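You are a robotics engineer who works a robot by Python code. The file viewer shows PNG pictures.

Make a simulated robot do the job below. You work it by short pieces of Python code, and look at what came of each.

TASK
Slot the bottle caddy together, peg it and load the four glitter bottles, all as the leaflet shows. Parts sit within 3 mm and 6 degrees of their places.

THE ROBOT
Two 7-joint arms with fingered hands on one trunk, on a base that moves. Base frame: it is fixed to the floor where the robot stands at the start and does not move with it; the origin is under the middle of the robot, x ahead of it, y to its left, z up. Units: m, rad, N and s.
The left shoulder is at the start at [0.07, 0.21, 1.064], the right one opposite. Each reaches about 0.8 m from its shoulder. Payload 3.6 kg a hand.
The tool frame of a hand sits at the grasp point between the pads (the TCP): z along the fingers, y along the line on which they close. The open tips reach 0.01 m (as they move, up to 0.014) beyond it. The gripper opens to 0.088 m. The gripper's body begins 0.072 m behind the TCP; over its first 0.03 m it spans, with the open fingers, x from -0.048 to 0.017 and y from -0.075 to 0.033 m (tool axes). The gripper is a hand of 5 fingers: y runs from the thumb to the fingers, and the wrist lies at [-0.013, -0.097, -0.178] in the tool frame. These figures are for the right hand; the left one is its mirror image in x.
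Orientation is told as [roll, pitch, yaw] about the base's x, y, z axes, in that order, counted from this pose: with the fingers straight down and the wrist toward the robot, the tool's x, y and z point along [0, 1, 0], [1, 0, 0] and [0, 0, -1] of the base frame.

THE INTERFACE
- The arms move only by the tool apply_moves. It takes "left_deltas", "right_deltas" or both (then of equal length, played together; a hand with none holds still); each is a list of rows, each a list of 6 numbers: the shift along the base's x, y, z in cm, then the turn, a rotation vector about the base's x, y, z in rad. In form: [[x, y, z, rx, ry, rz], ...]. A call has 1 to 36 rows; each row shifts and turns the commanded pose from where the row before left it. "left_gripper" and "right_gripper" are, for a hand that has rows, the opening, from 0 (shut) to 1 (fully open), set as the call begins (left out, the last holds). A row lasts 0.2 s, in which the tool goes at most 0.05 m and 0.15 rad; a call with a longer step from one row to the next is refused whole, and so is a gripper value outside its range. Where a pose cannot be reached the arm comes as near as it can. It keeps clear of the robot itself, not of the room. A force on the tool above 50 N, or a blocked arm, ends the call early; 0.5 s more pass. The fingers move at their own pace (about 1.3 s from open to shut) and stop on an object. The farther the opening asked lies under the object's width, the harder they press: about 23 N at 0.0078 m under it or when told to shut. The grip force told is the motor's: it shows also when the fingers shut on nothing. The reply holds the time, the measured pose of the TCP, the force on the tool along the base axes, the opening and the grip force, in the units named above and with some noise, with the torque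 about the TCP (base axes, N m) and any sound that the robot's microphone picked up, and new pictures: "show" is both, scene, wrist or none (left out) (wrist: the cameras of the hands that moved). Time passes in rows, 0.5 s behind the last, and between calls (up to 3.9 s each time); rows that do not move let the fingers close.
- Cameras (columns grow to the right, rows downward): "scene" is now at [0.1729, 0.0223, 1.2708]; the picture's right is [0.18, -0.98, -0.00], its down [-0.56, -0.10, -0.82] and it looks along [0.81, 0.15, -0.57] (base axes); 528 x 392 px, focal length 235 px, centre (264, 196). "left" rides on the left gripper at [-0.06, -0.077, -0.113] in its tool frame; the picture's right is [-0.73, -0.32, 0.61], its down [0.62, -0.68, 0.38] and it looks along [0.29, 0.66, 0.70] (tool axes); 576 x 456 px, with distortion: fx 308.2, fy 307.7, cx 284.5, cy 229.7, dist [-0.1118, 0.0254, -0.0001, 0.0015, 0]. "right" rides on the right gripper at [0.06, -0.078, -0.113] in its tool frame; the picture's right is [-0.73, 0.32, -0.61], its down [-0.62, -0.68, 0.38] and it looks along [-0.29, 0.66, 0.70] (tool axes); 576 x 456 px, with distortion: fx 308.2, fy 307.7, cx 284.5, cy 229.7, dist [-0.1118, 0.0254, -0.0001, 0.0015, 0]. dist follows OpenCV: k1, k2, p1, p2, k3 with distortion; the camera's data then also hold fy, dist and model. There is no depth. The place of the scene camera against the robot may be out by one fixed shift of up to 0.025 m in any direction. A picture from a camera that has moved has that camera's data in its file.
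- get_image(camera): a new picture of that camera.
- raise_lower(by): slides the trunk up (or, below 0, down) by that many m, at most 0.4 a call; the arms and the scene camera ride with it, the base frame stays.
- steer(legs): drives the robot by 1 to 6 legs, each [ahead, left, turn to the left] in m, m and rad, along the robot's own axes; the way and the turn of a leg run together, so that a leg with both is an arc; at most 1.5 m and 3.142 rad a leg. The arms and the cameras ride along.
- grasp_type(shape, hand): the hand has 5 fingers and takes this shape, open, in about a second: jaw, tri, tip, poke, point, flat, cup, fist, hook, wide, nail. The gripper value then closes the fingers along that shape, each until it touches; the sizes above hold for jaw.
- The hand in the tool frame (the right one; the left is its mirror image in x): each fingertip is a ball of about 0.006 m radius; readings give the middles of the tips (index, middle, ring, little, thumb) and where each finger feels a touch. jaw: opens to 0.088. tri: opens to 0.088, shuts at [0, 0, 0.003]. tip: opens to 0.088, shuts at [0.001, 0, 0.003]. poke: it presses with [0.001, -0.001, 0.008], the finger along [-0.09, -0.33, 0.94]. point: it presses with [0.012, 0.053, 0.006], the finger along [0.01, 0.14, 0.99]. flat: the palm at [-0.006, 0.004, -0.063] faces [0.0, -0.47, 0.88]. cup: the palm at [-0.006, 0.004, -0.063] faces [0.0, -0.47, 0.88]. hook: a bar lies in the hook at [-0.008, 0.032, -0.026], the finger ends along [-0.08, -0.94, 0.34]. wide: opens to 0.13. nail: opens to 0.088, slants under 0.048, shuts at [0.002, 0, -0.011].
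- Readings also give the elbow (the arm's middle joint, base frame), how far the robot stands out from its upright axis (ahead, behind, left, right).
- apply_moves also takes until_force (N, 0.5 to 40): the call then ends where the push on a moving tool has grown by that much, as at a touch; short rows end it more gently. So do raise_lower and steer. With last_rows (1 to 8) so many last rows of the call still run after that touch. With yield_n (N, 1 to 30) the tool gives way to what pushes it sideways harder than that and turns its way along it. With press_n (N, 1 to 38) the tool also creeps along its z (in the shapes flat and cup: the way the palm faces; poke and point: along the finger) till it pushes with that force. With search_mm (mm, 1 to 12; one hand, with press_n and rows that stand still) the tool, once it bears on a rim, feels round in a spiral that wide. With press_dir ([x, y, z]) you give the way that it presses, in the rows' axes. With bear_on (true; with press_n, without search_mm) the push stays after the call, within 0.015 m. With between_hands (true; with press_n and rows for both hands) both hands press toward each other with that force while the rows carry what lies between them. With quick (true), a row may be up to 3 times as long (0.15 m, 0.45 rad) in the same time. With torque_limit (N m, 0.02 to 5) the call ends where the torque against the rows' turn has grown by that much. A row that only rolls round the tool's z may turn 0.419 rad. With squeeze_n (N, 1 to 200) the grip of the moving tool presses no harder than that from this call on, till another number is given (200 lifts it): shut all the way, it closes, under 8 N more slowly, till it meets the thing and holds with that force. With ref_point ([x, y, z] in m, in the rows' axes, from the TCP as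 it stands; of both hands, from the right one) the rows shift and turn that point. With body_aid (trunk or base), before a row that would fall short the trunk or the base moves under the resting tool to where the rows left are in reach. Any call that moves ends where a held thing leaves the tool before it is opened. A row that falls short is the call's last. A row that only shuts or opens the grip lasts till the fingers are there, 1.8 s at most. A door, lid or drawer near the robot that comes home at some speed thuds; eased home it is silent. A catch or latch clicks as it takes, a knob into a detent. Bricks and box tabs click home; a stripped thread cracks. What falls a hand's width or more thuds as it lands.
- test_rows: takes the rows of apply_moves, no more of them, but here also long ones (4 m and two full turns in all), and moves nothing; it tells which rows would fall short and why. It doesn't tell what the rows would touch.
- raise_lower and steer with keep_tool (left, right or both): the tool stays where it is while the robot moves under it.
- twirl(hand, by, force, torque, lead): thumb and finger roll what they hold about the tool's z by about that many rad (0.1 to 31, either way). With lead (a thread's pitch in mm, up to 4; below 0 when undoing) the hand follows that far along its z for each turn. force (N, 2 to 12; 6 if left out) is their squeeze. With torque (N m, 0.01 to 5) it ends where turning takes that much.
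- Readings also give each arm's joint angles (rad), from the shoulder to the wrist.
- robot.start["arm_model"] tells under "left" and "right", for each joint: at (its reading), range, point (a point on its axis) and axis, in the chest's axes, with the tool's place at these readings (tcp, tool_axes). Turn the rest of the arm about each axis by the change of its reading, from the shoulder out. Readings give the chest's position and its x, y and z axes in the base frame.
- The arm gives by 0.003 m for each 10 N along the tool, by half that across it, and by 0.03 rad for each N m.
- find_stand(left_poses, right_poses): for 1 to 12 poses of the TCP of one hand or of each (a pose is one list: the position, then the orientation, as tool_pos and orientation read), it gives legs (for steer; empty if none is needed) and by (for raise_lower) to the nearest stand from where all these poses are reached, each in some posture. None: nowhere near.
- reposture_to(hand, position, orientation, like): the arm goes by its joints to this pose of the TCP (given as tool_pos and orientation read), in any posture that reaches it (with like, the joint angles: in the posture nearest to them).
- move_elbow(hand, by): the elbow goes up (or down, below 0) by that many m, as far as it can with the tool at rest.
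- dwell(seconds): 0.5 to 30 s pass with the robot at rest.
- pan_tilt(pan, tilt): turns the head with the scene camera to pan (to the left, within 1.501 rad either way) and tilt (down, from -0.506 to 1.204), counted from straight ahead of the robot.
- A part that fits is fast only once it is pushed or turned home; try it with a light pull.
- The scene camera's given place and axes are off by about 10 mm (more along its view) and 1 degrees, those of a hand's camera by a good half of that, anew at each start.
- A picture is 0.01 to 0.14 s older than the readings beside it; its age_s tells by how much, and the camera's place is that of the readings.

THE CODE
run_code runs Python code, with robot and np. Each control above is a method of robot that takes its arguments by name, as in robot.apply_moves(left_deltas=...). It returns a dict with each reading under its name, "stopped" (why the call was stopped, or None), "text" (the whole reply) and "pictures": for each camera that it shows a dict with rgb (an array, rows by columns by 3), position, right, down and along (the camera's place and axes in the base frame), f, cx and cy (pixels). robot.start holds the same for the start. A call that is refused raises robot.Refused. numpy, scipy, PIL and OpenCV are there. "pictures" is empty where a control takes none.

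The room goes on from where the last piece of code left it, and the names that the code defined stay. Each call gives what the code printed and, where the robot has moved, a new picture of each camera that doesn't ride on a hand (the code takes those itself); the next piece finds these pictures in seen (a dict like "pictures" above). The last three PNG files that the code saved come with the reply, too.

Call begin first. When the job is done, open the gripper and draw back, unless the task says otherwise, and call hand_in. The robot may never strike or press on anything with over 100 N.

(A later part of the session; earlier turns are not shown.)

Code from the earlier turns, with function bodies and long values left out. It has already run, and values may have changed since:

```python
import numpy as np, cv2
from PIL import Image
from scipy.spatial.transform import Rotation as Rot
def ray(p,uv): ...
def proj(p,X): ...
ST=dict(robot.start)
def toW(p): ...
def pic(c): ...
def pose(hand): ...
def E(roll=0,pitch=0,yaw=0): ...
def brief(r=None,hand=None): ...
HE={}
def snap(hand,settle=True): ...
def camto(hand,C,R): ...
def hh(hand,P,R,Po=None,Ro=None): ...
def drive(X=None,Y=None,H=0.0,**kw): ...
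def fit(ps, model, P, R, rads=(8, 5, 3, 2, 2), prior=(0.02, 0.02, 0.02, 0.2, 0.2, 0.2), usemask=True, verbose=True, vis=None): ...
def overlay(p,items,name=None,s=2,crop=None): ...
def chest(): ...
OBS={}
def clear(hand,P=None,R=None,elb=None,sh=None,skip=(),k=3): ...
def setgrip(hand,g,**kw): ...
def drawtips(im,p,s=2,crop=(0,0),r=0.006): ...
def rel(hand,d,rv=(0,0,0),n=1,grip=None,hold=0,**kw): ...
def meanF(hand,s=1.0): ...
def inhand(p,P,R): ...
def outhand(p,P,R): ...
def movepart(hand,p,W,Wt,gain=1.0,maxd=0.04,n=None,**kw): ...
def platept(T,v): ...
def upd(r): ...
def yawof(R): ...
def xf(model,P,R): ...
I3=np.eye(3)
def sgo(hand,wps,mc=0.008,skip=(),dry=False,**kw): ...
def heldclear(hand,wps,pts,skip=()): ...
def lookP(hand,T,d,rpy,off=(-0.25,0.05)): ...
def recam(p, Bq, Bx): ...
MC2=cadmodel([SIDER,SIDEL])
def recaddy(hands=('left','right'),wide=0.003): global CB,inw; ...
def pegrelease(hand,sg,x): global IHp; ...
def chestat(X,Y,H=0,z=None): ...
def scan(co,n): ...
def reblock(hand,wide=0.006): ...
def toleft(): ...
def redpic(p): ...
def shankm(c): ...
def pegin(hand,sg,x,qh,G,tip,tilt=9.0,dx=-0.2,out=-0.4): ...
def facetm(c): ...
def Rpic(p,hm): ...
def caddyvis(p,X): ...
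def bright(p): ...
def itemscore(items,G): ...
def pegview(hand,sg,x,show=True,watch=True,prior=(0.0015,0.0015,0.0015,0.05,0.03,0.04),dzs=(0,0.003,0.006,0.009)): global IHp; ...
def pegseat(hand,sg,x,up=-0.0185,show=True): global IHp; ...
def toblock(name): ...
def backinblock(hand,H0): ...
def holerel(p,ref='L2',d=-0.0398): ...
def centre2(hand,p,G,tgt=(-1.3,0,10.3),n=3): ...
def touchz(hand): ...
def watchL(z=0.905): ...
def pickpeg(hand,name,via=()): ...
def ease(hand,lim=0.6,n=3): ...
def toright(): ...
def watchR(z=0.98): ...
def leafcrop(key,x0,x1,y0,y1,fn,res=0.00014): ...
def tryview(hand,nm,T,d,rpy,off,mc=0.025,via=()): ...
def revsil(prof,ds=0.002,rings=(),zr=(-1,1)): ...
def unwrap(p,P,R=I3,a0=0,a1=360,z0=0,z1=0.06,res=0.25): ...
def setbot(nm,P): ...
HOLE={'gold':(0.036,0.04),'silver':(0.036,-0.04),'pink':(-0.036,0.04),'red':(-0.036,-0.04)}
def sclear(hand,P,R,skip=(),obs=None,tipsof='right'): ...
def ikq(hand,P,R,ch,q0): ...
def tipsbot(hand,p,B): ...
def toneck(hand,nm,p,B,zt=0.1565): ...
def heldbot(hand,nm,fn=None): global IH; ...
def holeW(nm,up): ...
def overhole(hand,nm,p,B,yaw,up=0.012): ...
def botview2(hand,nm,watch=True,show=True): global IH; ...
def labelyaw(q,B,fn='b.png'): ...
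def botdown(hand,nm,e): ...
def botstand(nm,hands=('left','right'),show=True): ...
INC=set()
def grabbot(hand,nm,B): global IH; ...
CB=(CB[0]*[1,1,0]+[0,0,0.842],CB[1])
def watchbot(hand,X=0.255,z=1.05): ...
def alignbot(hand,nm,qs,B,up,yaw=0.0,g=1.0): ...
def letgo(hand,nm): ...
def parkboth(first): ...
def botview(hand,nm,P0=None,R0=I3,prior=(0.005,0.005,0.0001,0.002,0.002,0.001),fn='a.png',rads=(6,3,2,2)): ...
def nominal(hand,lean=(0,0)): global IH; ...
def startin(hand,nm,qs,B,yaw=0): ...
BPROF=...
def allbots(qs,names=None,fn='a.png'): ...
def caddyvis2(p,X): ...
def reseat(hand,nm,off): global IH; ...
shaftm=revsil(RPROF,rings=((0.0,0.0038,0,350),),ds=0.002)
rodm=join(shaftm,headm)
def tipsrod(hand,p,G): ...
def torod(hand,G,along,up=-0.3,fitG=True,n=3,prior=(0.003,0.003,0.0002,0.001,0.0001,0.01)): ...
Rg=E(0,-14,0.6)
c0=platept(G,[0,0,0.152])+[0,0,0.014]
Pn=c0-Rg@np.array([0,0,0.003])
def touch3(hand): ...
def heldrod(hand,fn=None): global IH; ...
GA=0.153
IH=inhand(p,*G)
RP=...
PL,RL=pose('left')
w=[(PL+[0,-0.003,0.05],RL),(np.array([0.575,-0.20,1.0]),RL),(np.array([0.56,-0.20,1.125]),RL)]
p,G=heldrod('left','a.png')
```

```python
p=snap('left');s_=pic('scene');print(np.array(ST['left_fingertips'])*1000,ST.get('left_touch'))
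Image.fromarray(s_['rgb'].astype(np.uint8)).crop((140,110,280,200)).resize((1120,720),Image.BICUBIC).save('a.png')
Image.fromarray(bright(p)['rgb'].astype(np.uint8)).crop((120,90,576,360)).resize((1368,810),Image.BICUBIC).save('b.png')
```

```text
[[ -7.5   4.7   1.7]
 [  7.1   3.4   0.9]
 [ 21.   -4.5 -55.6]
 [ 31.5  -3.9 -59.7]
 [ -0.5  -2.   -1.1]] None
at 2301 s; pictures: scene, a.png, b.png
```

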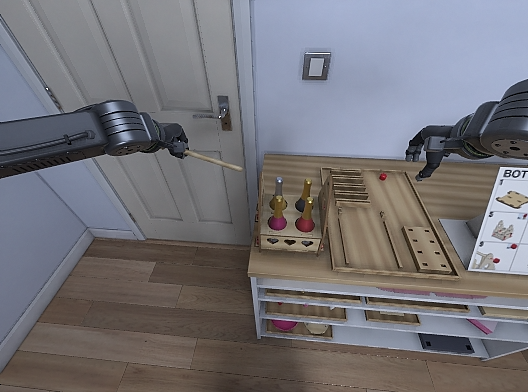

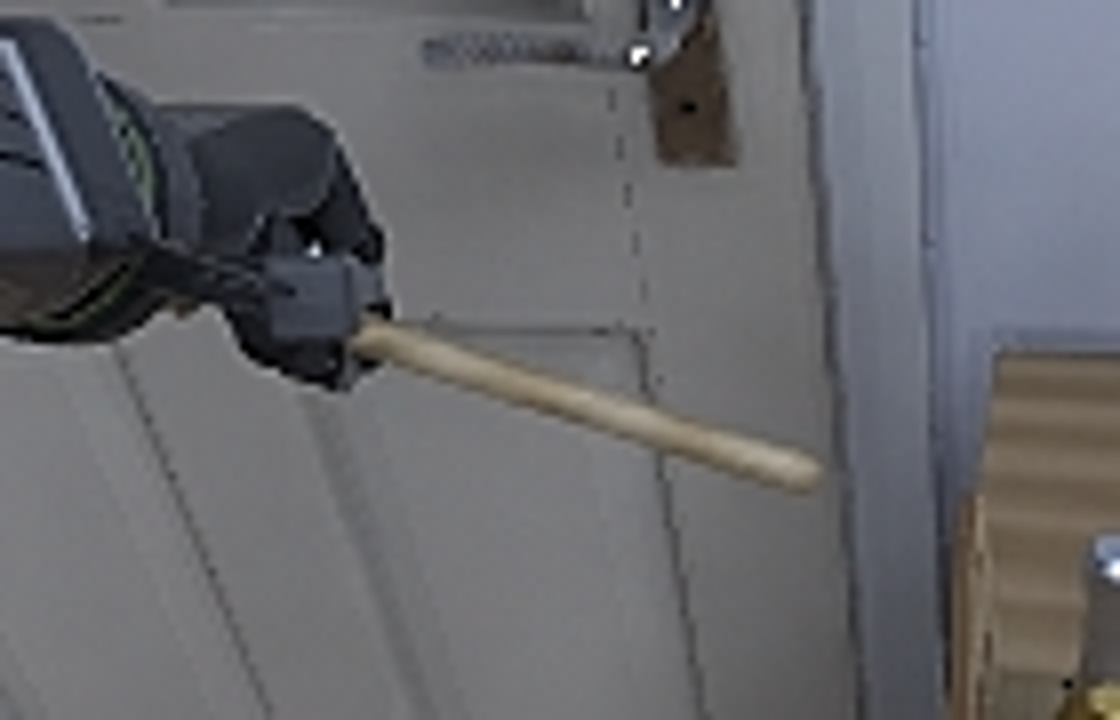

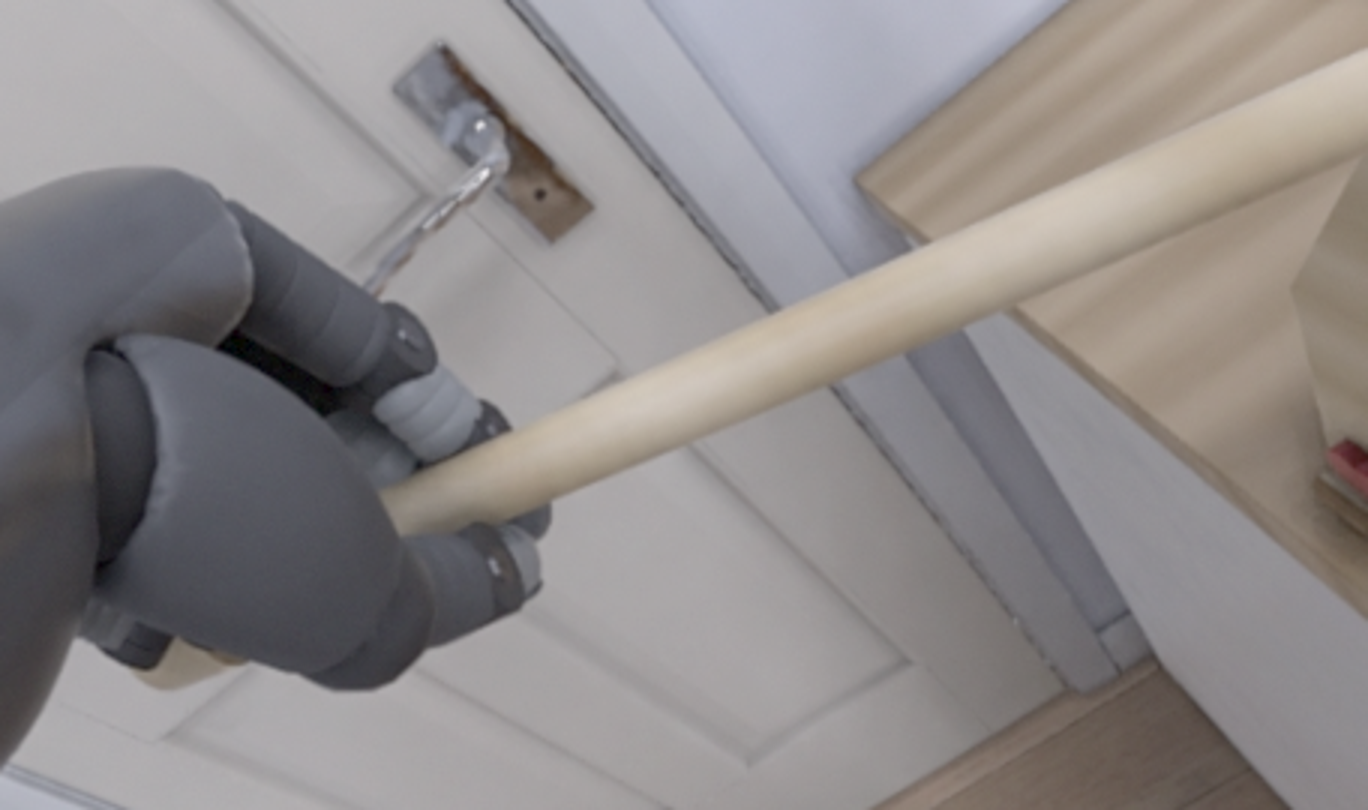

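```python
def rodfromedges(p,up,lo,r=0.0059):
    # two silhouette lines -> axis
    def nrm(a,b):n=np.cross(ray(p,np.array(a)),ray(p,np.array(b)));return n/np.linalg.norm(n)
    n1,n2=nrm(*up),nrm(*lo);d=np.cross(n1,n2);d/=np.linalg.norm(d)
    m=ray(p,(np.array(up[0])+np.array(lo[0]))/2)
    n1*=np.sign(n1@m);n2*=np.sign(n2@m);X=np.linalg.solve(np.array([n1,n2,d]),[r,r,0])
    return p['position']+X,d
cv=lambda u,v_:(u/3+120-0.33,v_/3+90-0.33)
A_,d_=rodfromedges(p,(cv(520,432),cv(1340,64)),(cv(560,497),cv(1340,167)));d_*=np.sign(d_[1]);print(A_,d_)
def rodpose(tip,z):
    z=z/np.linalg.norm(z);x=np.cross(z,[0,0,1.]);x/=np.linalg.norm(x);return np.array(tip),np.c_[x,np.cross(z,x),z]
t_=(p['tP'][1]-A_[1])/d_[1];c_=A_+t_*d_;print('at TCP plane',(c_-p['tP'])*1000)
G=rodpose(c_-d_*0.153,d_);m=xf(shaftm,np.array([0,0,-GA]),I3)
P,R=fit([p],m,c_,G[1],rads=(6,3,2,2),prior=(0.01,0.001,0.01,0.1,0.001,0.1));G=(P-R[:,2]*GA,R);print(G[0],np.degrees(-R[[0,2],2]),((P-p['tP'])@p['tR']*1000).round(1))
print(proj(s_,G[0]),(820/8+140,473/8+110),proj(s_,p['tP']))
overlay(bright(p),[(rodm,*G)],'a.png',2)
```

```text
[0.5004 0.2354 1.1229] [0.183  0.9686 0.1685]
at TCP plane [5.3162 0.     8.2654]
fit [ 506.3  296.9 1139. ] rpy [-79.01   0.23  -9.15] n 93 inl 93 med 0.09
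[0.4823 0.1486 1.1099] [ -8.9888 -10.9272] [ -0.1   2.9 -13.4]
[236.9792 174.2037] (242.5, 169.125) [177.5522 159.2749]
at 2301 s; pictures: a.png
```

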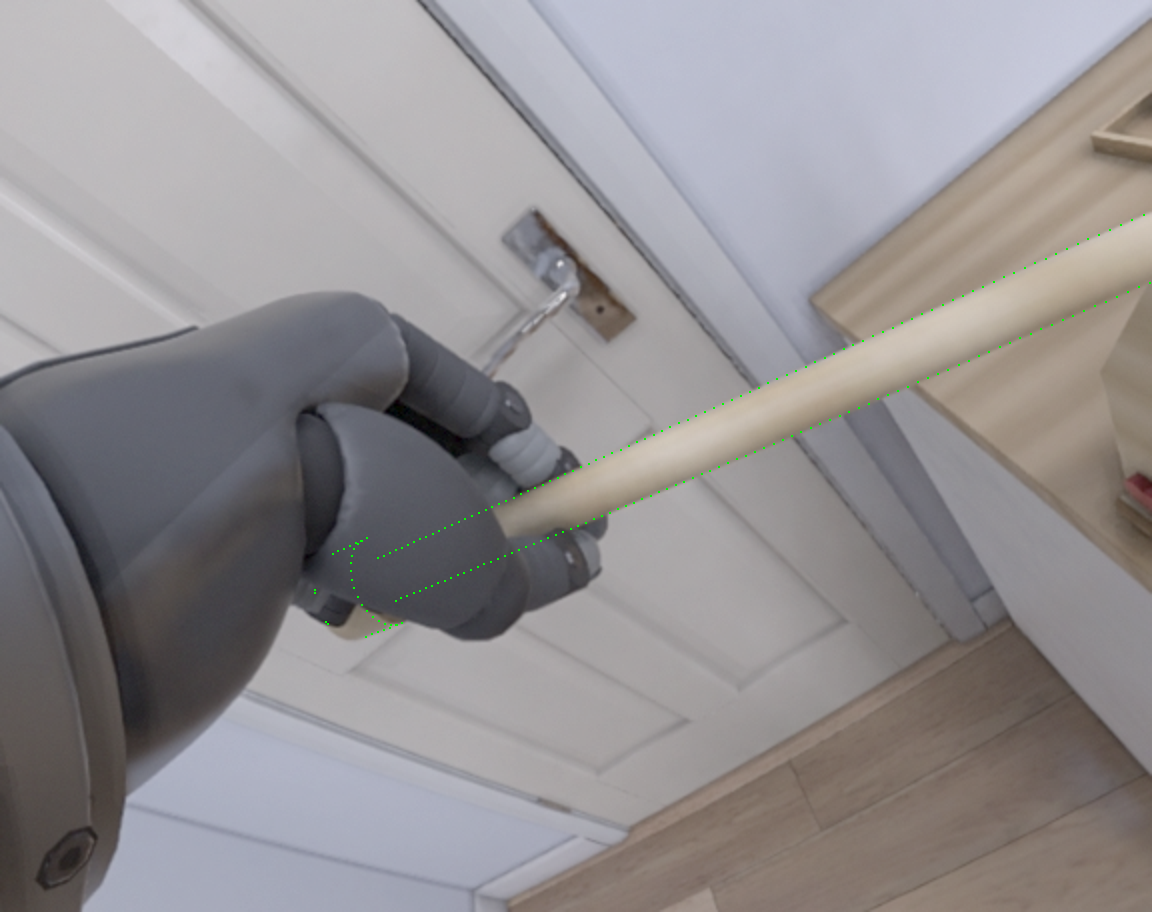

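```python
IH=inhand(p,*G)
RHOLE=0.205
def rodtarget(y,dx=0,dz=0,tilt=0):
    z=CB[1]@np.array([0,np.cos(np.radians(tilt)),np.sin(np.radians(tilt))]);return platept(CB,[dx,y,RHOLE+dz]),z
def handforrod(p,G,tip,z):
    dR=Rot.align_vectors([z],[G[1][:,2]])[0].as_matrix();return tip+dR@(p['tP']-G[0]),dR@p['tR'],(tip,dR@G[1])
Rw_=E(0,-38,2);Pw=camto('right',(0.245,0.165,1.03),Rw_)
for y in(0.11,0.0,-0.045):
    P,R,_=handforrod(p,G,*rodtarget(y));print(P,Rot.from_matrix(R@E().T).as_euler('xyz',degrees=True).round(1),sclear('left',P,R,tipsof='left'),'hh',round(hh('right',Pw,Rw_,P,R),3),ikq('left',P,R,chest(),np.array(ST['left_joint angles'])))
print(Pw,sgo('right',[(np.array([0.37,-0.12,1.08]),Rw_),(Pw,Rw_)],mc=0.02,dry=True),hh('right',Pw,Rw_))
```

```text
[0.5163 0.2762 1.0338] [-11.6 -12.4  13.1] (119, 'cs1_3', 'cam') hh 0.096 (array([ 1.1976,  0.9896, -1.4287,  1.8076,  0.5377, -0.9502,  1.4167]), 0.0, 0.46, 6)
[0.5169 0.1662 1.0338] [-11.6 -12.4  13.1] (44, 'cs1_2', 'f0') hh 0.052 (array([ 1.4034,  0.7181, -1.6942,  1.792 ,  0.4956, -1.1072,  1.7014]), 0.0, 0.31, 6)
[0.5171 0.1212 1.0338] [-11.6 -12.4  13.1] (-1, 'cs1_2', 'f0') hh 0.041 (array([ 1.4792,  0.5816, -1.792 ,  1.7469,  0.5203, -1.1436,  1.8089]), 0.01, 0.27, 6)
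right clear [(0.0521, 'cs1_1', 'f1'), (0.0652, 'cs1_0', 'f1'), (0.0682, 'cs1_2', 'f1')] 
[0.3677 0.1137 0.9938] True 0.15361421031232428
at 2301 s; pictures: scene
```

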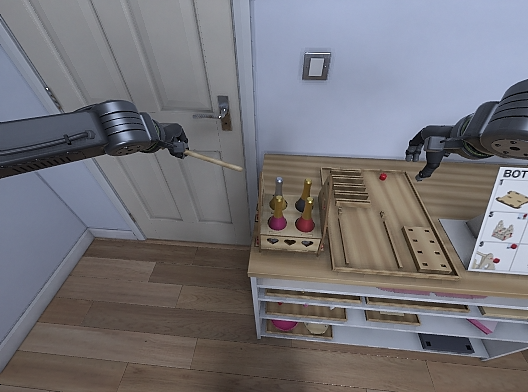

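```python
sgo('right',[(np.array([0.37,-0.12,1.08]),Rw_),(Pw,Rw_)],mc=0.02,step=0.025)
ps_=recaddy(hands=('right',),wide=0.005);p,G=heldrod('left')
P,R,_=handforrod(p,G,*rodtarget(0.125));PL,RL=pose('left')
sgo('left',[(np.array([PL[0],P[1]+0.01,PL[2]-0.01]),R),(P,R)],step=0.008,rstep=0.03)
p,G=heldrod('left','a.png');pw=snap('right');overlay(bright(pw),[(rodm,*G),(MC2,*CB)],'b.png',2)
```

```text
right clear [(0.0521, 'cs1_1', 'f1'), (0.0652, 'cs1_0', 'f1'), (0.0682, 'cs1_2', 'f1')] 
track2 [516.3  15.9 842.2] rpy [-0.1  -0.    0.26] [[564.0, 1016.0]]
  tip [ 481.9  148.9 1109.3] dir(deg; tip toward X, up) [ -8.99 -10.9 ] tips [[6.6, 144.0, -12.8], [2.6, 157.9, -15.1], [-1.7, 149.7, -12.8]] gap 0.005 gf 8.9 [None, None, None]
left clear [(0.1304, 'cs1_3', 'cam'), (0.1454, 'cs1_2', 'cam'), (0.1702, 'cs1_1', 'cam')] 
  tip [ 514.4  139.5 1048.2] dir(deg; tip toward X, up) [-0.22  0.19] tips [[7.0, 144.1, -12.8], [2.9, 158.0, -15.1], [-1.4, 149.8, -12.9]] gap 0.005 gf 8.9 [None, None, None]
at 2314 s; pictures: scene, a.png, b.png
```

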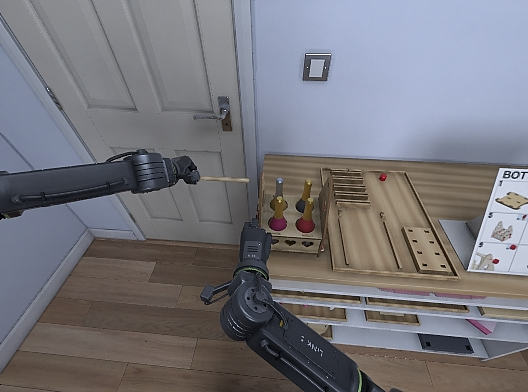

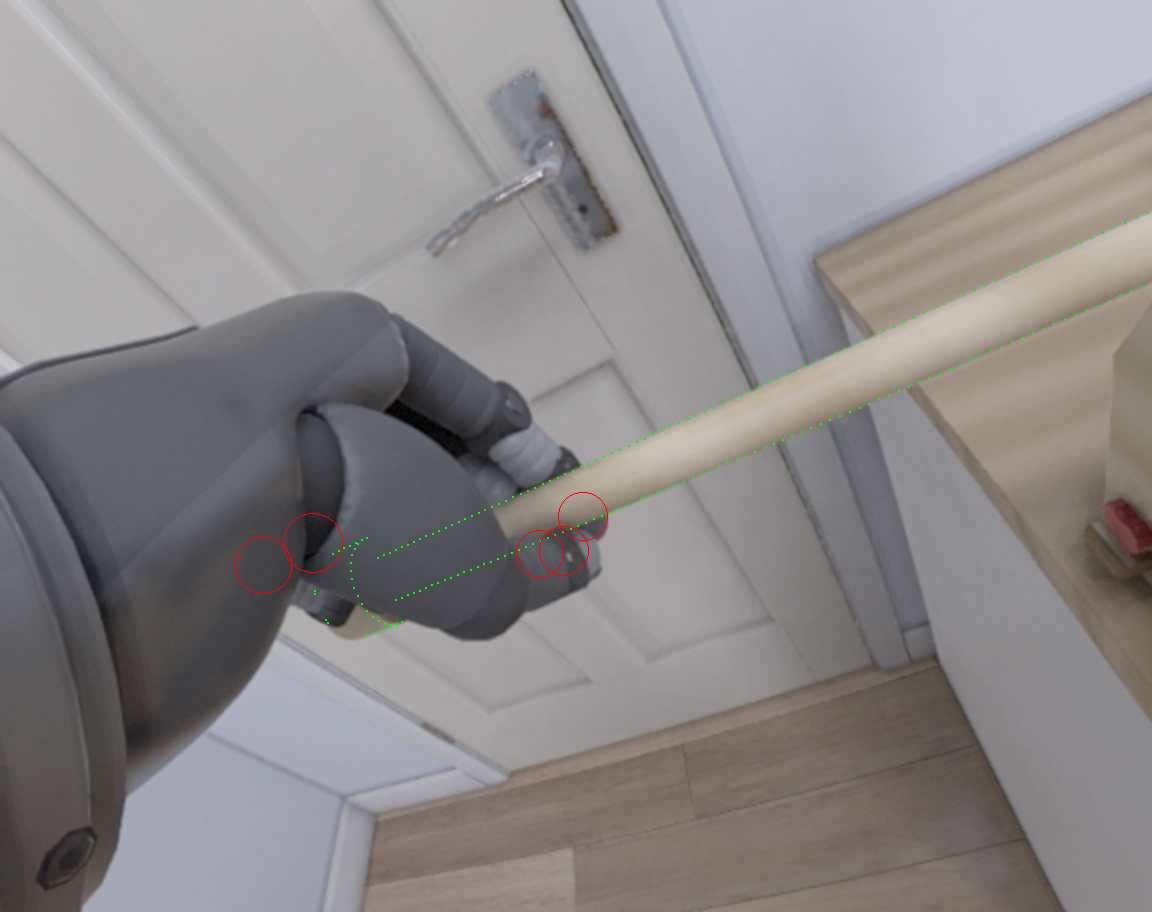

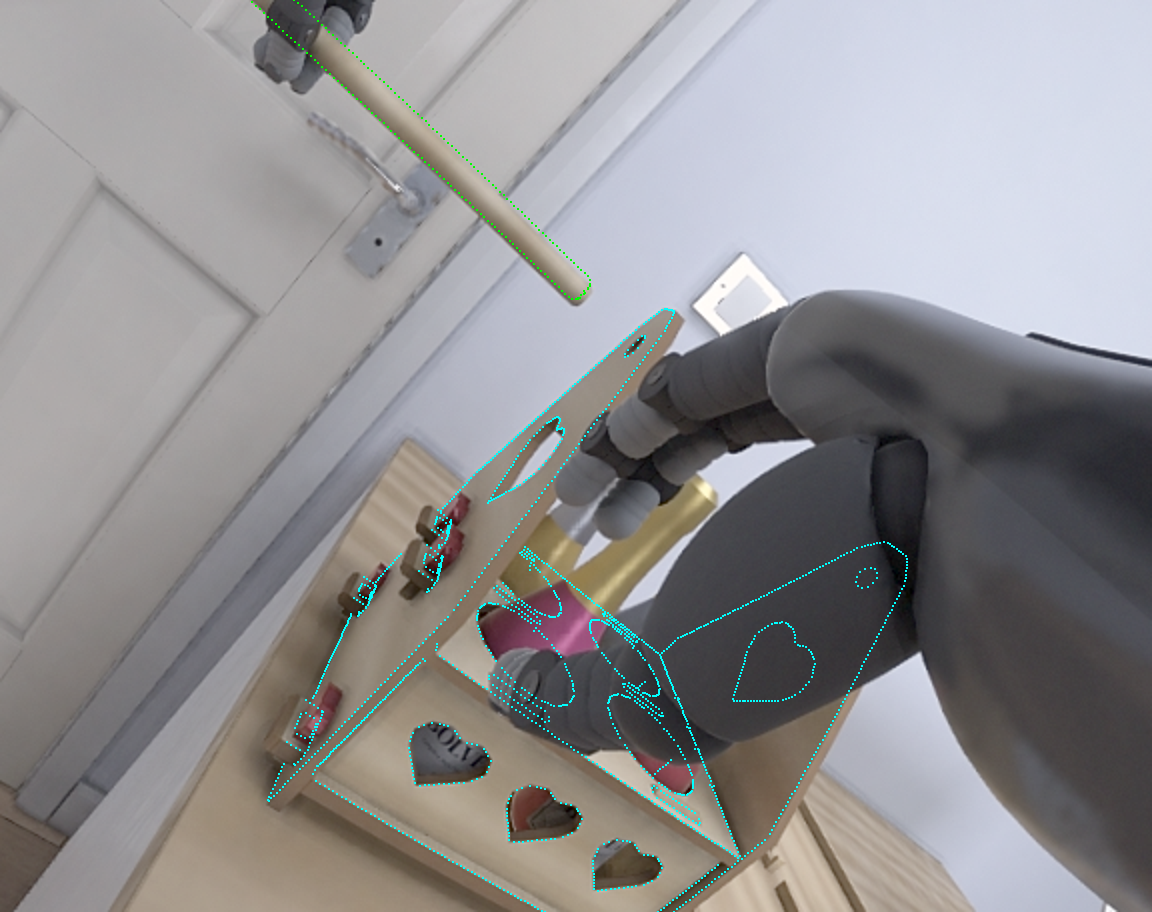

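```python
def notbots(p,X):
    C=p['position'];ts=np.linspace(0.02,0.95,40)[:,None,None];ok=np.ones(len(X),bool)
    for n_ in INC:
        L=((X+(C-X)*ts)-platept(CB,[*HOLE[n_],0.0]));ok&=~((np.hypot(L[...,0],L[...,1])<np.interp(L[...,2],BPROF[:,0],BPROF[:,1],-1,-1)+0.003).any(0))
    return ok
def reg(p,prior=(0.003,0.003,0.002,0.002,0.002,0.006)):
    Bh=fit([p],MC2,*CB,rads=(5,3,2,2),prior=prior,verbose=False,vis=notbots);print('   caddy by',p['hand'],((Bh[0]-CB[0])*1000).round(1),round(yawof(Bh[1])-yawof(CB[1]),2));return recam(p,Bh,CB)
def rodvis(p,X):
    L=(X-CB[0])@CB[1];c=(p['position']-CB[0])@CB[1];ok=np.abs(np.abs(L[:,1])-0.088)>0.0035
    for y in(0.091,0.085,-0.085,-0.091):
        t=(y-L[:,1])/(c[1]-L[:,1]+1e-9);Q=L+(c-L)*t[:,None];half=np.interp(Q[:,2],[0.11,0.227,0.2271],[0.082,0.018,-1])
        ok&=~((t>0)&(t<1)&(np.abs(Q[:,0])<half))
    return ok
def rodview(hand='left',extra=(),regown=True,show=True,ya=0.091,prior=(0.003,0.003,0.003,0.05,0.001,0.05),G0=None,rads=(6,3,2,2)):
    global IH
    o='left' if hand=='right' else 'right'
    ph=snap(hand);pw=snap(o,settle=False);qh=reg(ph,(0.0015,0.0015,0.001,0.001,0.001,0.002)) if regown else ph;qw=reg(pw);qs=[qh,qw]+list(extra)
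    G=G0 or outhand(qh,*IH);m=xf(shaftm,np.array([0,0,-GA]),I3)
    P,R=fit(qs,m,platept(G,[0,0,GA]),G[1],rads=rads,prior=prior,vis=rodvis);G=(P-R[:,2]*GA,R);IH=inhand(qh,*G)
    L=(G[0]-CB[0])@CB[1]-[0,0,RHOLE];z=R[:,2]@CB[1];at=lambda y:((L+z*(y-L[1])/z[1])[[0,2]]*1000).round(1)
    print('  tip [x,y,z]',(L*1000).round(1),'dir(tip toward X,up)',np.degrees(-z[[0,2]]).round(2),'axis at L',at(0.088),'at R',at(-0.088),'F',toW(ST[hand+'_mean force']).round(1),touch3(hand))
    if show:
        I_=Image.new('RGB',(1300,650));I_.paste(overlay(bright(qh),[(rodm,*G),(MC2,*CB)],None,650/400,crop=(176,30,576,430)),(0,0))
        u=proj(qw,platept(CB,[0,ya,RHOLE]));w=40;I_.paste(overlay(bright(qw),[(rodm,*G),(MC2,*CB)],None,325/w,crop=(u[0]-w,u[1]-w,u[0]+w,u[1]+w)),(650,0));I_.save('a.png')
    return qs,G,L
def rodmove(hand,qs,G,y,dx=0,dz=0,turn=True,n=None,**kw):
    tip,z=rodtarget(y,dx,dz);P,R,Gt=handforrod(qs[0],G,tip,z if turn else G[1][:,2]);return movepart(hand,qs[0],G,Gt,n=n,maxd=0.08,**kw)
qs,G,L=rodview(regown=False,show=False);rodmove('left',qs,G,0.100,n=8);qs,G,L=rodview()
```

```text
caddy by right [ 0.1  0.1 -0.1] 0.03
fit [ 514.6  289.6 1048.1] rpy [-89.5   -0.7    0.57] n 190 inl 188 med 0.14
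  tip [x,y,z] [  0.4 120.7  -0.4] dir(tip toward X,up) [ 0.31 -0.5 ] axis at L [ 0.6 -0.7] at R [ 1.5 -2.2] F [0.1 0.2 0.2] [None, None, None]
   caddy by left [-0.3  0.  -0.5] 0.02
   caddy by right [ 0.1  0.1 -0. ] 0.02
fit [ 515.9  270.1 1047.6] rpy [-90.    -0.72   0.62] n 224 inl 215 med 0.15
  tip [x,y,z] [  1.7 101.1   0.4] dir(tip toward X,up) [0.36 0.  ] axis at L [1.8 0.4] at R [2.9 0.4] F [-0.1 -0.  -0.4] [None, None, None]
at 2317 s; pictures: scene, a.png
```

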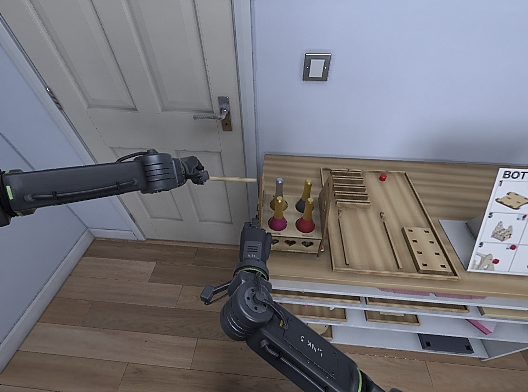

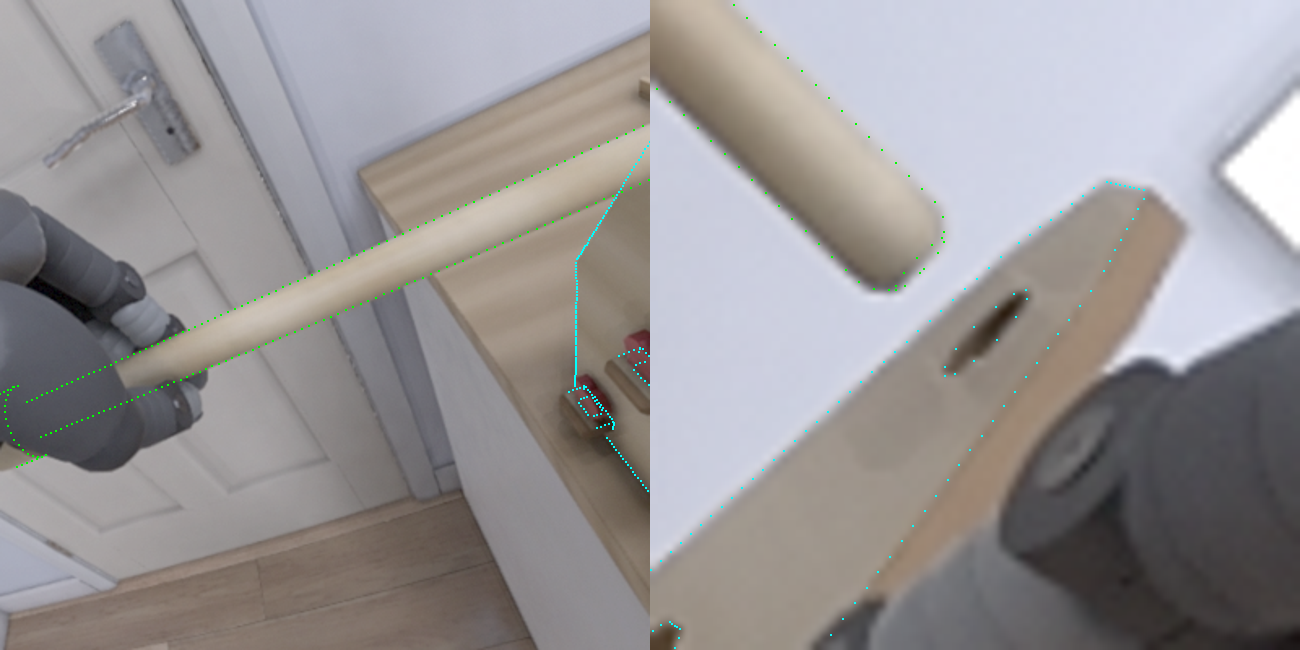

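```python
q1=qs[1]
P2,R2_=lookP('right',platept(CB,[0,0.095,RHOLE]),0.27,(0,-42,-25),(-0.15,-0.3));print(P2,P2+R2_@HE['right'][0],hh('right',P2,R2_))
if sgo('right',[(P2,R2_)],mc=0.02,dry=True) and hh('right',P2,R2_)>0.03:
    sgo('right',[(P2,R2_)],mc=0.02,step=0.02);qs,G,L=rodview(extra=[q1])
    m=xf(shaftm,np.array([0,0,0]),I3);Gw=fit([qs[1],q1],m,*G,rads=(3,2,2),prior=(0.005,0.005,0.005,0.02,0.001,0.02),vis=rodvis);print(((Gw[0]-CB[0])@CB[1]-[0,0,RHOLE])*1000)
```

```text
[0.3584 0.1202 1.0085] [0.2703 0.2226 1.0362] 0.078776305912672
right clear [(0.0529, 'cs1_1', 'f1'), (0.0673, 'cs1_0', 'f1'), (0.0683, 'cs1_2', 'f1')] right hand would fall short: row 2, 3 (row 2: the arm would meet the robot's body; short by 0.003 m and 0.087 rad; no clear posture reaches the last pose from here; it does with the base 0.0 m ahead and 0.1 to the left; it does with the tool turned by [-0.122, 0.506, 0.0] rad about the base axes; wi
at 2317 s; pictures: scene
```

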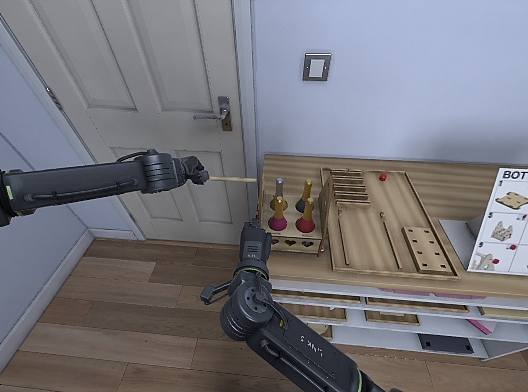

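```python
rodmove('left',qs,G,0.094,n=4);qs,G,L=rodview()
if np.abs(L[[0,2]]).max()>0.0006:
    rel('left',-CB[1]@(L*[1,0,1])*0.9,n=2,hold=1);qs,G,L=rodview()
```

```text
caddy by left [-0.3  0.1 -0.7] 0.01
   caddy by right [0.1 0.2 0. ] 0.02
fit [ 514.7  262.1 1047.2] rpy [-90.06  -0.65   0.03] n 228 inl 212 med 0.11
  tip [x,y,z] [-1.1 93.2  0.2] dir(tip toward X,up) [-0.23  0.06] axis at L [-1.1  0.2] at R [-1.8  0.4] F [ 0.  -0.3 -0.2] [None, None, None]
   caddy by left [ 0.5  0.7 -0.3] 0.01
   caddy by right [ 0.1  0.2 -0.1] 0.04
fit [ 516.2  260.9 1046. ] rpy [-90.04  -0.71   0.13] n 233 inl 216 med 0.14
  tip [x,y,z] [ 0.7 92.  -1. ] dir(tip toward X,up) [-0.13  0.04] axis at L [ 0.7 -1. ] at R [ 0.2 -0.9] F [ 0.   0.1 -0. ] [None, None, None]
at 2320 s; pictures: scene, a.png
```

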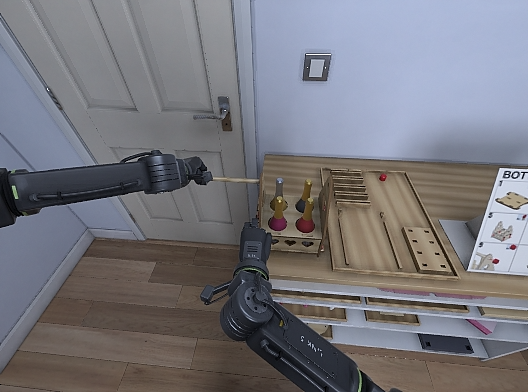

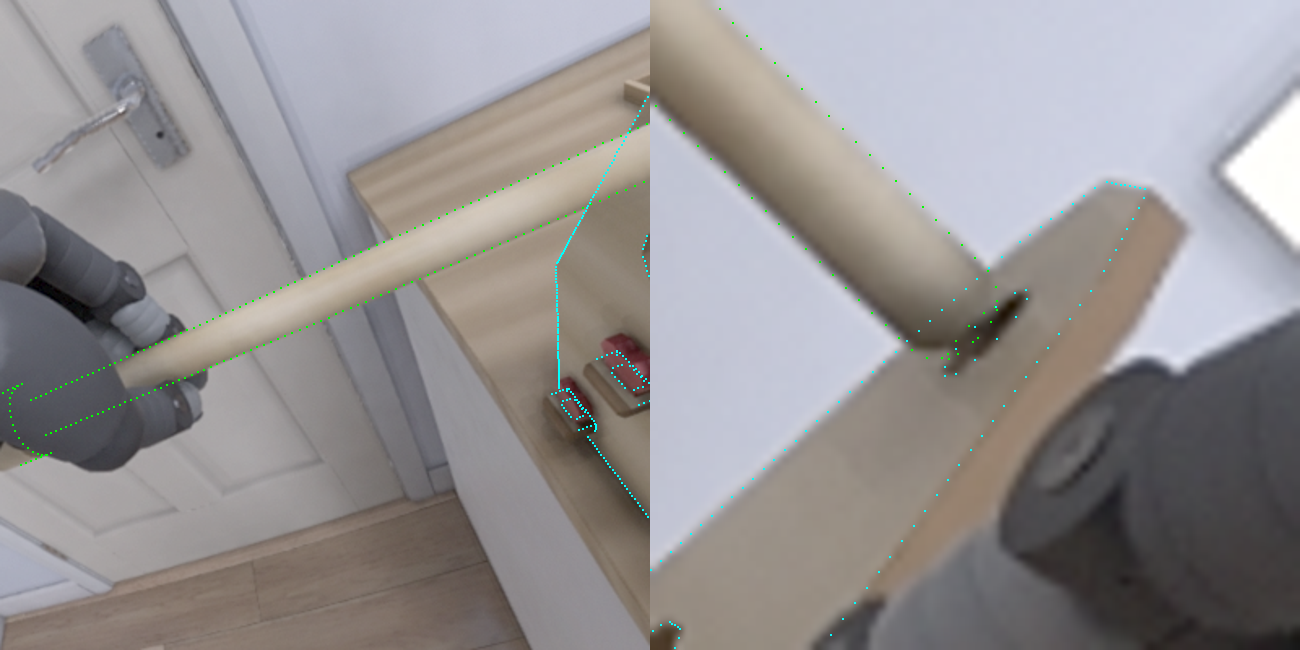

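```python
def headcrop(ps,fn='b.png'):
    I_=Image.new('RGB',(400*len(ps),400))
    for i,q in enumerate(ps):I_.paste(Image.fromarray(bright(q)['rgb'].astype(np.uint8)).crop((145,275,225,355)).resize((400,400),Image.BICUBIC),(400*i,0))
    I_.save(fn)
q0=qs[0]
rel('left',np.array([-0.0004,-0.0005,0.0008]),n=2,hold=1);qs,G,L=rodview(show=False)
rel('left',np.array([-L[0]*0.5,-0.003,-L[2]*0.5]),n=4,hold=1);qs,G,L=rodview(show=False);qa=qs[0]
rel('left',np.array([0,-0.003,0]),n=4,hold=1);qs,G,L=rodview();headcrop([q0,qa,qs[0]])
```

```text
caddy by left [-0.6 -0.1 -0.7] 0.03
   caddy by right [ 0.1  0.2 -0. ] 0.04
fit [ 515.6  260.6 1047.7] rpy [-90.03  -0.68   0.09] n 227 inl 211 med 0.09
  tip [x,y,z] [-0.  91.7  0.6] dir(tip toward X,up) [-0.17  0.03] axis at L [-0.1  0.6] at R [-0.6  0.7] F [ 0.2 -0.   0.2] [None, None, None]
   caddy by left [ 0.8 -0.5 -0.6] 0.0
   caddy by right [ 0.1  0.1 -0. ] 0.02
fit [ 516.3  257.7 1047. ] rpy [-90.05  -0.67   0.2 ] n 224 inl 210 med 0.14
  tip [x,y,z] [ 1.  88.8 -0.1] dir(tip toward X,up) [-0.06  0.05] axis at L [ 1.  -0.1] at R [0.8 0.1] F [ 0.   0.3 -0. ] [None, None, None]
   caddy by left [ 0.2 -0.6 -1.3] -0.02
   caddy by right [0.1 0.2 0. ] 0.03
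fit [ 516.5  254.9 1046.9] rpy [-90.08  -0.69   0.03] n 221 inl 207 med 0.14
  tip [x,y,z] [ 0.6 86.  -0.1] dir(tip toward X,up) [-0.23  0.08] axis at L [ 0.7 -0.1] at R [-0.1  0.2] F [ 0.4 -0.1 -0.1] [None, None, None]
at 2325 s; pictures: scene, a.png, b.png
```

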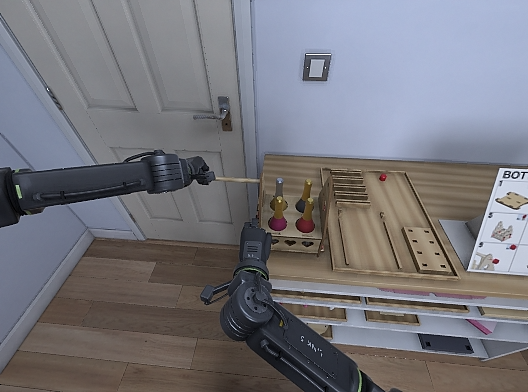

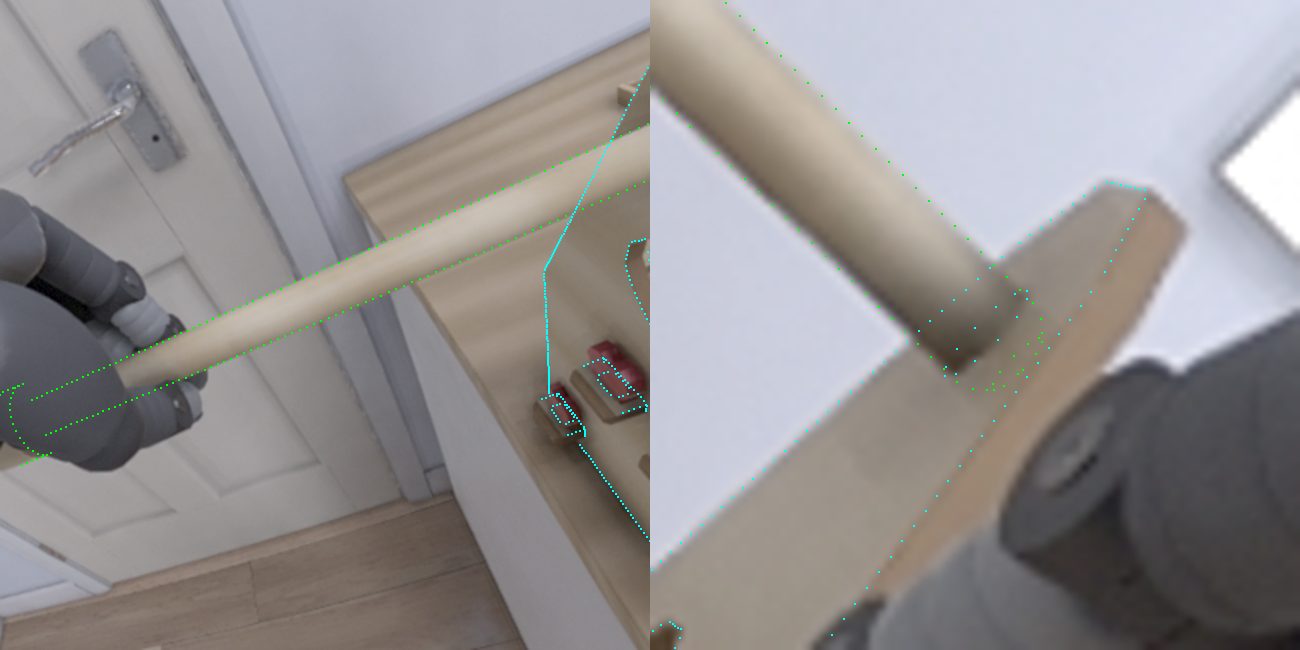

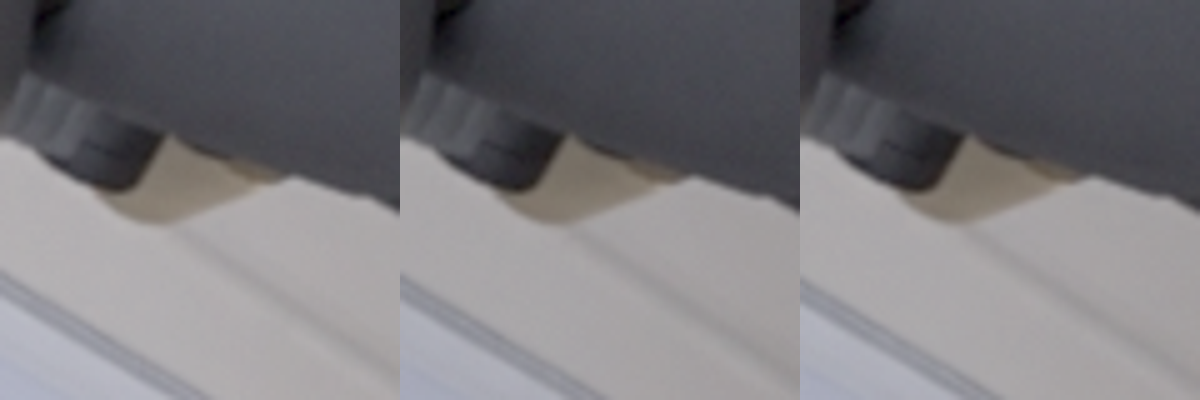

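```python
def axisat(G,y):
    L=(G[0]-CB[0])@CB[1]-[0,0,RHOLE];z=G[1][:,2]@CB[1];return (L+z*(y-L[1])/z[1])*[1,0,1]
hs=[q0]
for dy in(0.010,0.020,0.025):
    yh=(pose('left')[0]-CB[0])@CB[1][:,1];e=(axisat(G,0.088)+axisat(G,yh))/2
    r=rel('left',CB[1]@(np.array([0,-dy,0])-e*0.6),n=int(dy/0.0025),hold=1,until_force=3);qs,G,L=rodview(prior=(0.003,0.001,0.003,0.05,0.001,0.05));hs.append(qs[0])
    if r['stopped']:break
headcrop(hs[-3:])
```

```text
caddy by left [ 0.2  0.1 -0.7] 0.0
   caddy by right [ 0.1  0.1 -0. ] 0.04
fit [ 515.8  244.5 1046.9] rpy [-90.06  -0.69   0.07] n 220 inl 203 med 0.14
  tip [x,y,z] [-0.  75.6 -0.1] dir(tip toward X,up) [-0.19  0.06] axis at L [ 0.  -0.1] at R [-0.5  0.1] F [0.  0.  0.1] [None, None, None]
   caddy by left [-0.6  1.  -0.9] -0.0
   caddy by right [ 0.1  0.1 -0. ] 0.04
fit [ 514.6  224.3 1047.2] rpy [-90.05  -0.7    0.43] n 200 inl 186 med 0.16
  tip [x,y,z] [-0.3 55.4  0.1] dir(tip toward X,up) [0.17 0.05] axis at L [-0.4  0.1] at R [0.1 0.3] F [-0.  -0.1  0.1] [None, None, None]
   caddy by left [-0.   0.6 -0.7] 0.04
   caddy by right [0.1 0.2 0. ] 0.04
fit [ 516.6  199.4 1046.8] rpy [-90.14  -0.68  -0.26] n 174 inl 167 med 0.15
  tip [x,y,z] [-0.2 30.5 -0. ] dir(tip toward X,up) [-0.52  0.14] axis at L [ 0.3 -0.2] at R [-1.3  0.3] F [-0.1 -0.   0.1] [None, None, None]
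at 2332 s; pictures: scene, a.png, b.png
```

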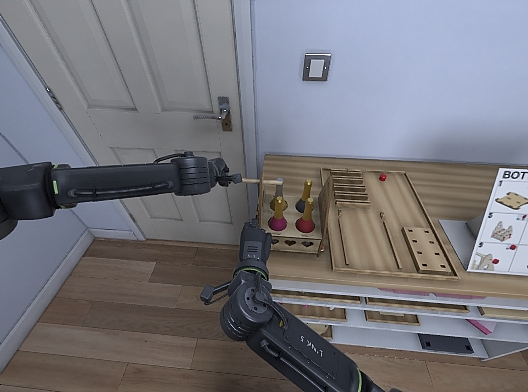

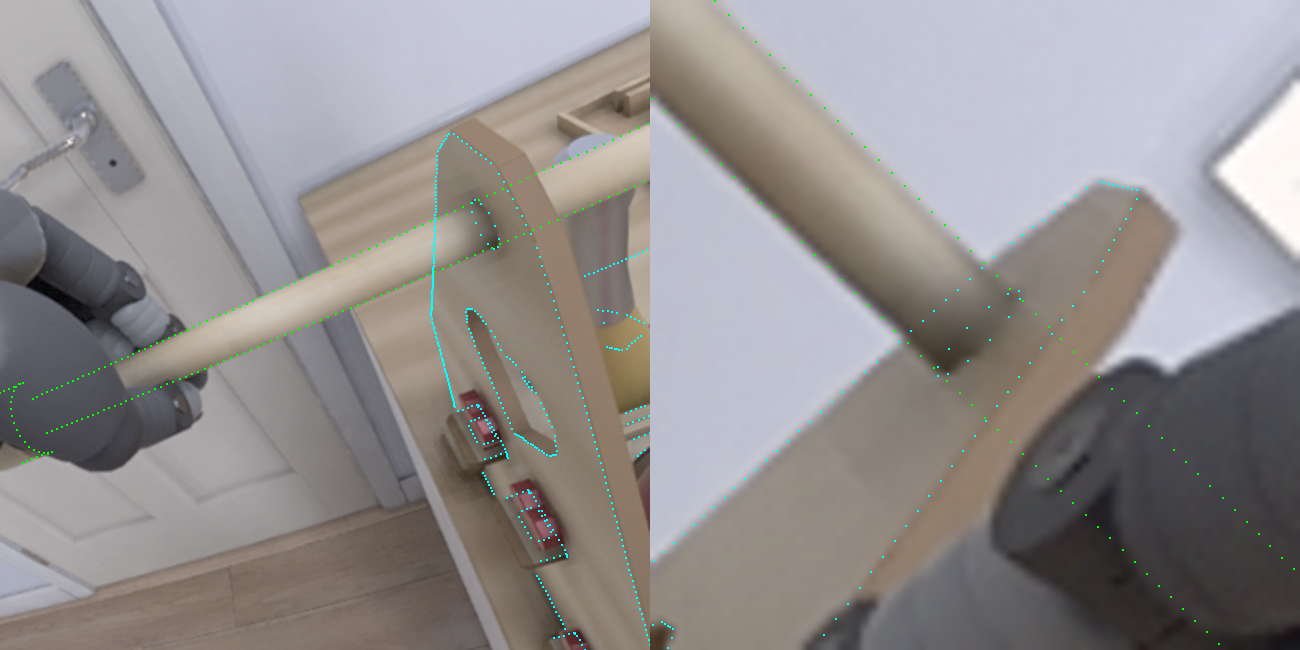

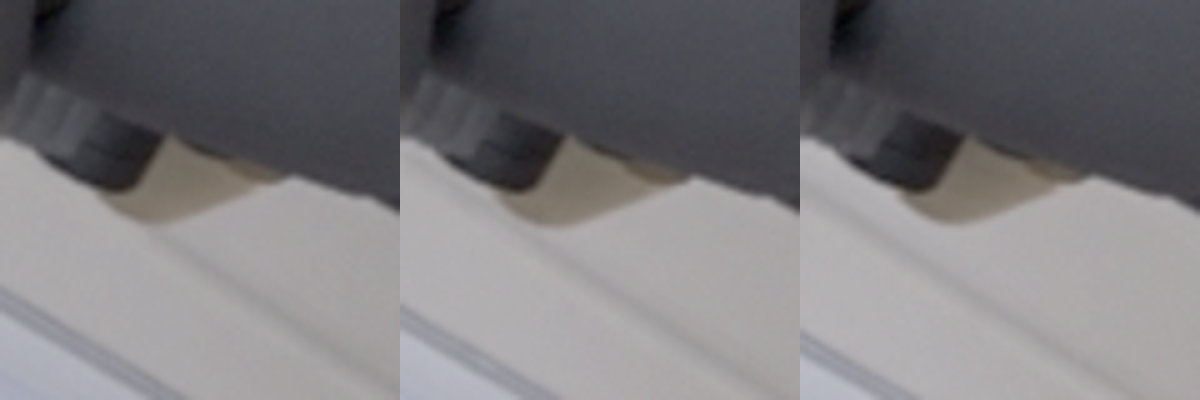

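```python
hs=[q0]
for dy in(0.030,0.022,0.010):
    yh=(pose('left')[0]-CB[0])@CB[1][:,1];e=(axisat(G,0.088)+axisat(G,yh))/2
    r=rel('left',CB[1]@(np.array([0,-dy,0])-e*0.6),n=int(dy/0.0025),hold=1,until_force=2.5);qs,G,L=rodview(prior=(0.003,0.001,0.003,0.05,0.001,0.05));hs.append(qs[0])
    print(clear('left'),hh('left',*pose('left')))
    if r['stopped']:break
headcrop(hs[-3:]);Image.fromarray(bright(qs[1])['rgb'].astype(np.uint8)).crop((150,20,450,260)).resize((1200,960),Image.BICUBIC).save('c.png')
```

```text
caddy by left [ 0.2 -0.  -0.4] 0.03
   caddy by right [ 0.1  0.1 -0. ] 0.04
fit [ 515.4  169.1 1047.4] rpy [-89.96  -0.72  -0.15] n 164 inl 150 med 0.16
  tip [x,y,z] [-1.3  0.2  0.1] dir(tip toward X,up) [-0.41 -0.04] axis at L [-0.7  0.2] at R [-1.9  0. ] F [ 0.1  0.1 -0. ] [None, None, None]
[(0.051, 'cs1_3', 'palm'), (0.064, 'cs1_2', 'palm'), (0.09, 'cs1_1', 'palm')] 0.04997204831867773
   caddy by left [ 0.5  0.8 -0.2] 0.14
   caddy by right [0.1 0.2 0. ] 0.04
fit [ 515.5  147.7 1046.5] rpy [-90.1   -0.69  -0.35] n 154 inl 136 med 0.17
  tip [x,y,z] [ -1.8 -21.2  -0.3] dir(tip toward X,up) [-0.61  0.1 ] axis at L [-0.6 -0.5] at R [-2.5 -0.2] F [ 0.2 -0.4  0.2] [None, None, None]
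[(0.029, 'cs1_3', 'palm'), (0.046, 'cs1_2', 'palm'), (0.075, 'cs1_1', 'palm')] 0.048831102137206636
   caddy by left [0.8 0.6 0.2] 0.06
   caddy by right [0.1 0.2 0.1] 0.07
fit [ 516.   137.7 1046.4] rpy [-90.25  -0.68  -0.78] n 138 inl 127 med 0.18
  tip [x,y,z] [ -2.5 -31.2  -0. ] dir(tip toward X,up) [-1.04  0.25] axis at L [-0.4 -0.6] at R [-3.6  0.2] F [-0.7 -0.2 -0.4] [None, None, None]
[(0.02, 'cs1_3', 'palm'), (0.038, 'cs1_2', 'palm'), (0.07, 'cs1_1', 'palm')] 0.046330610511283524
at 2340 s; pictures: scene, a.png, b.png, c.png
```

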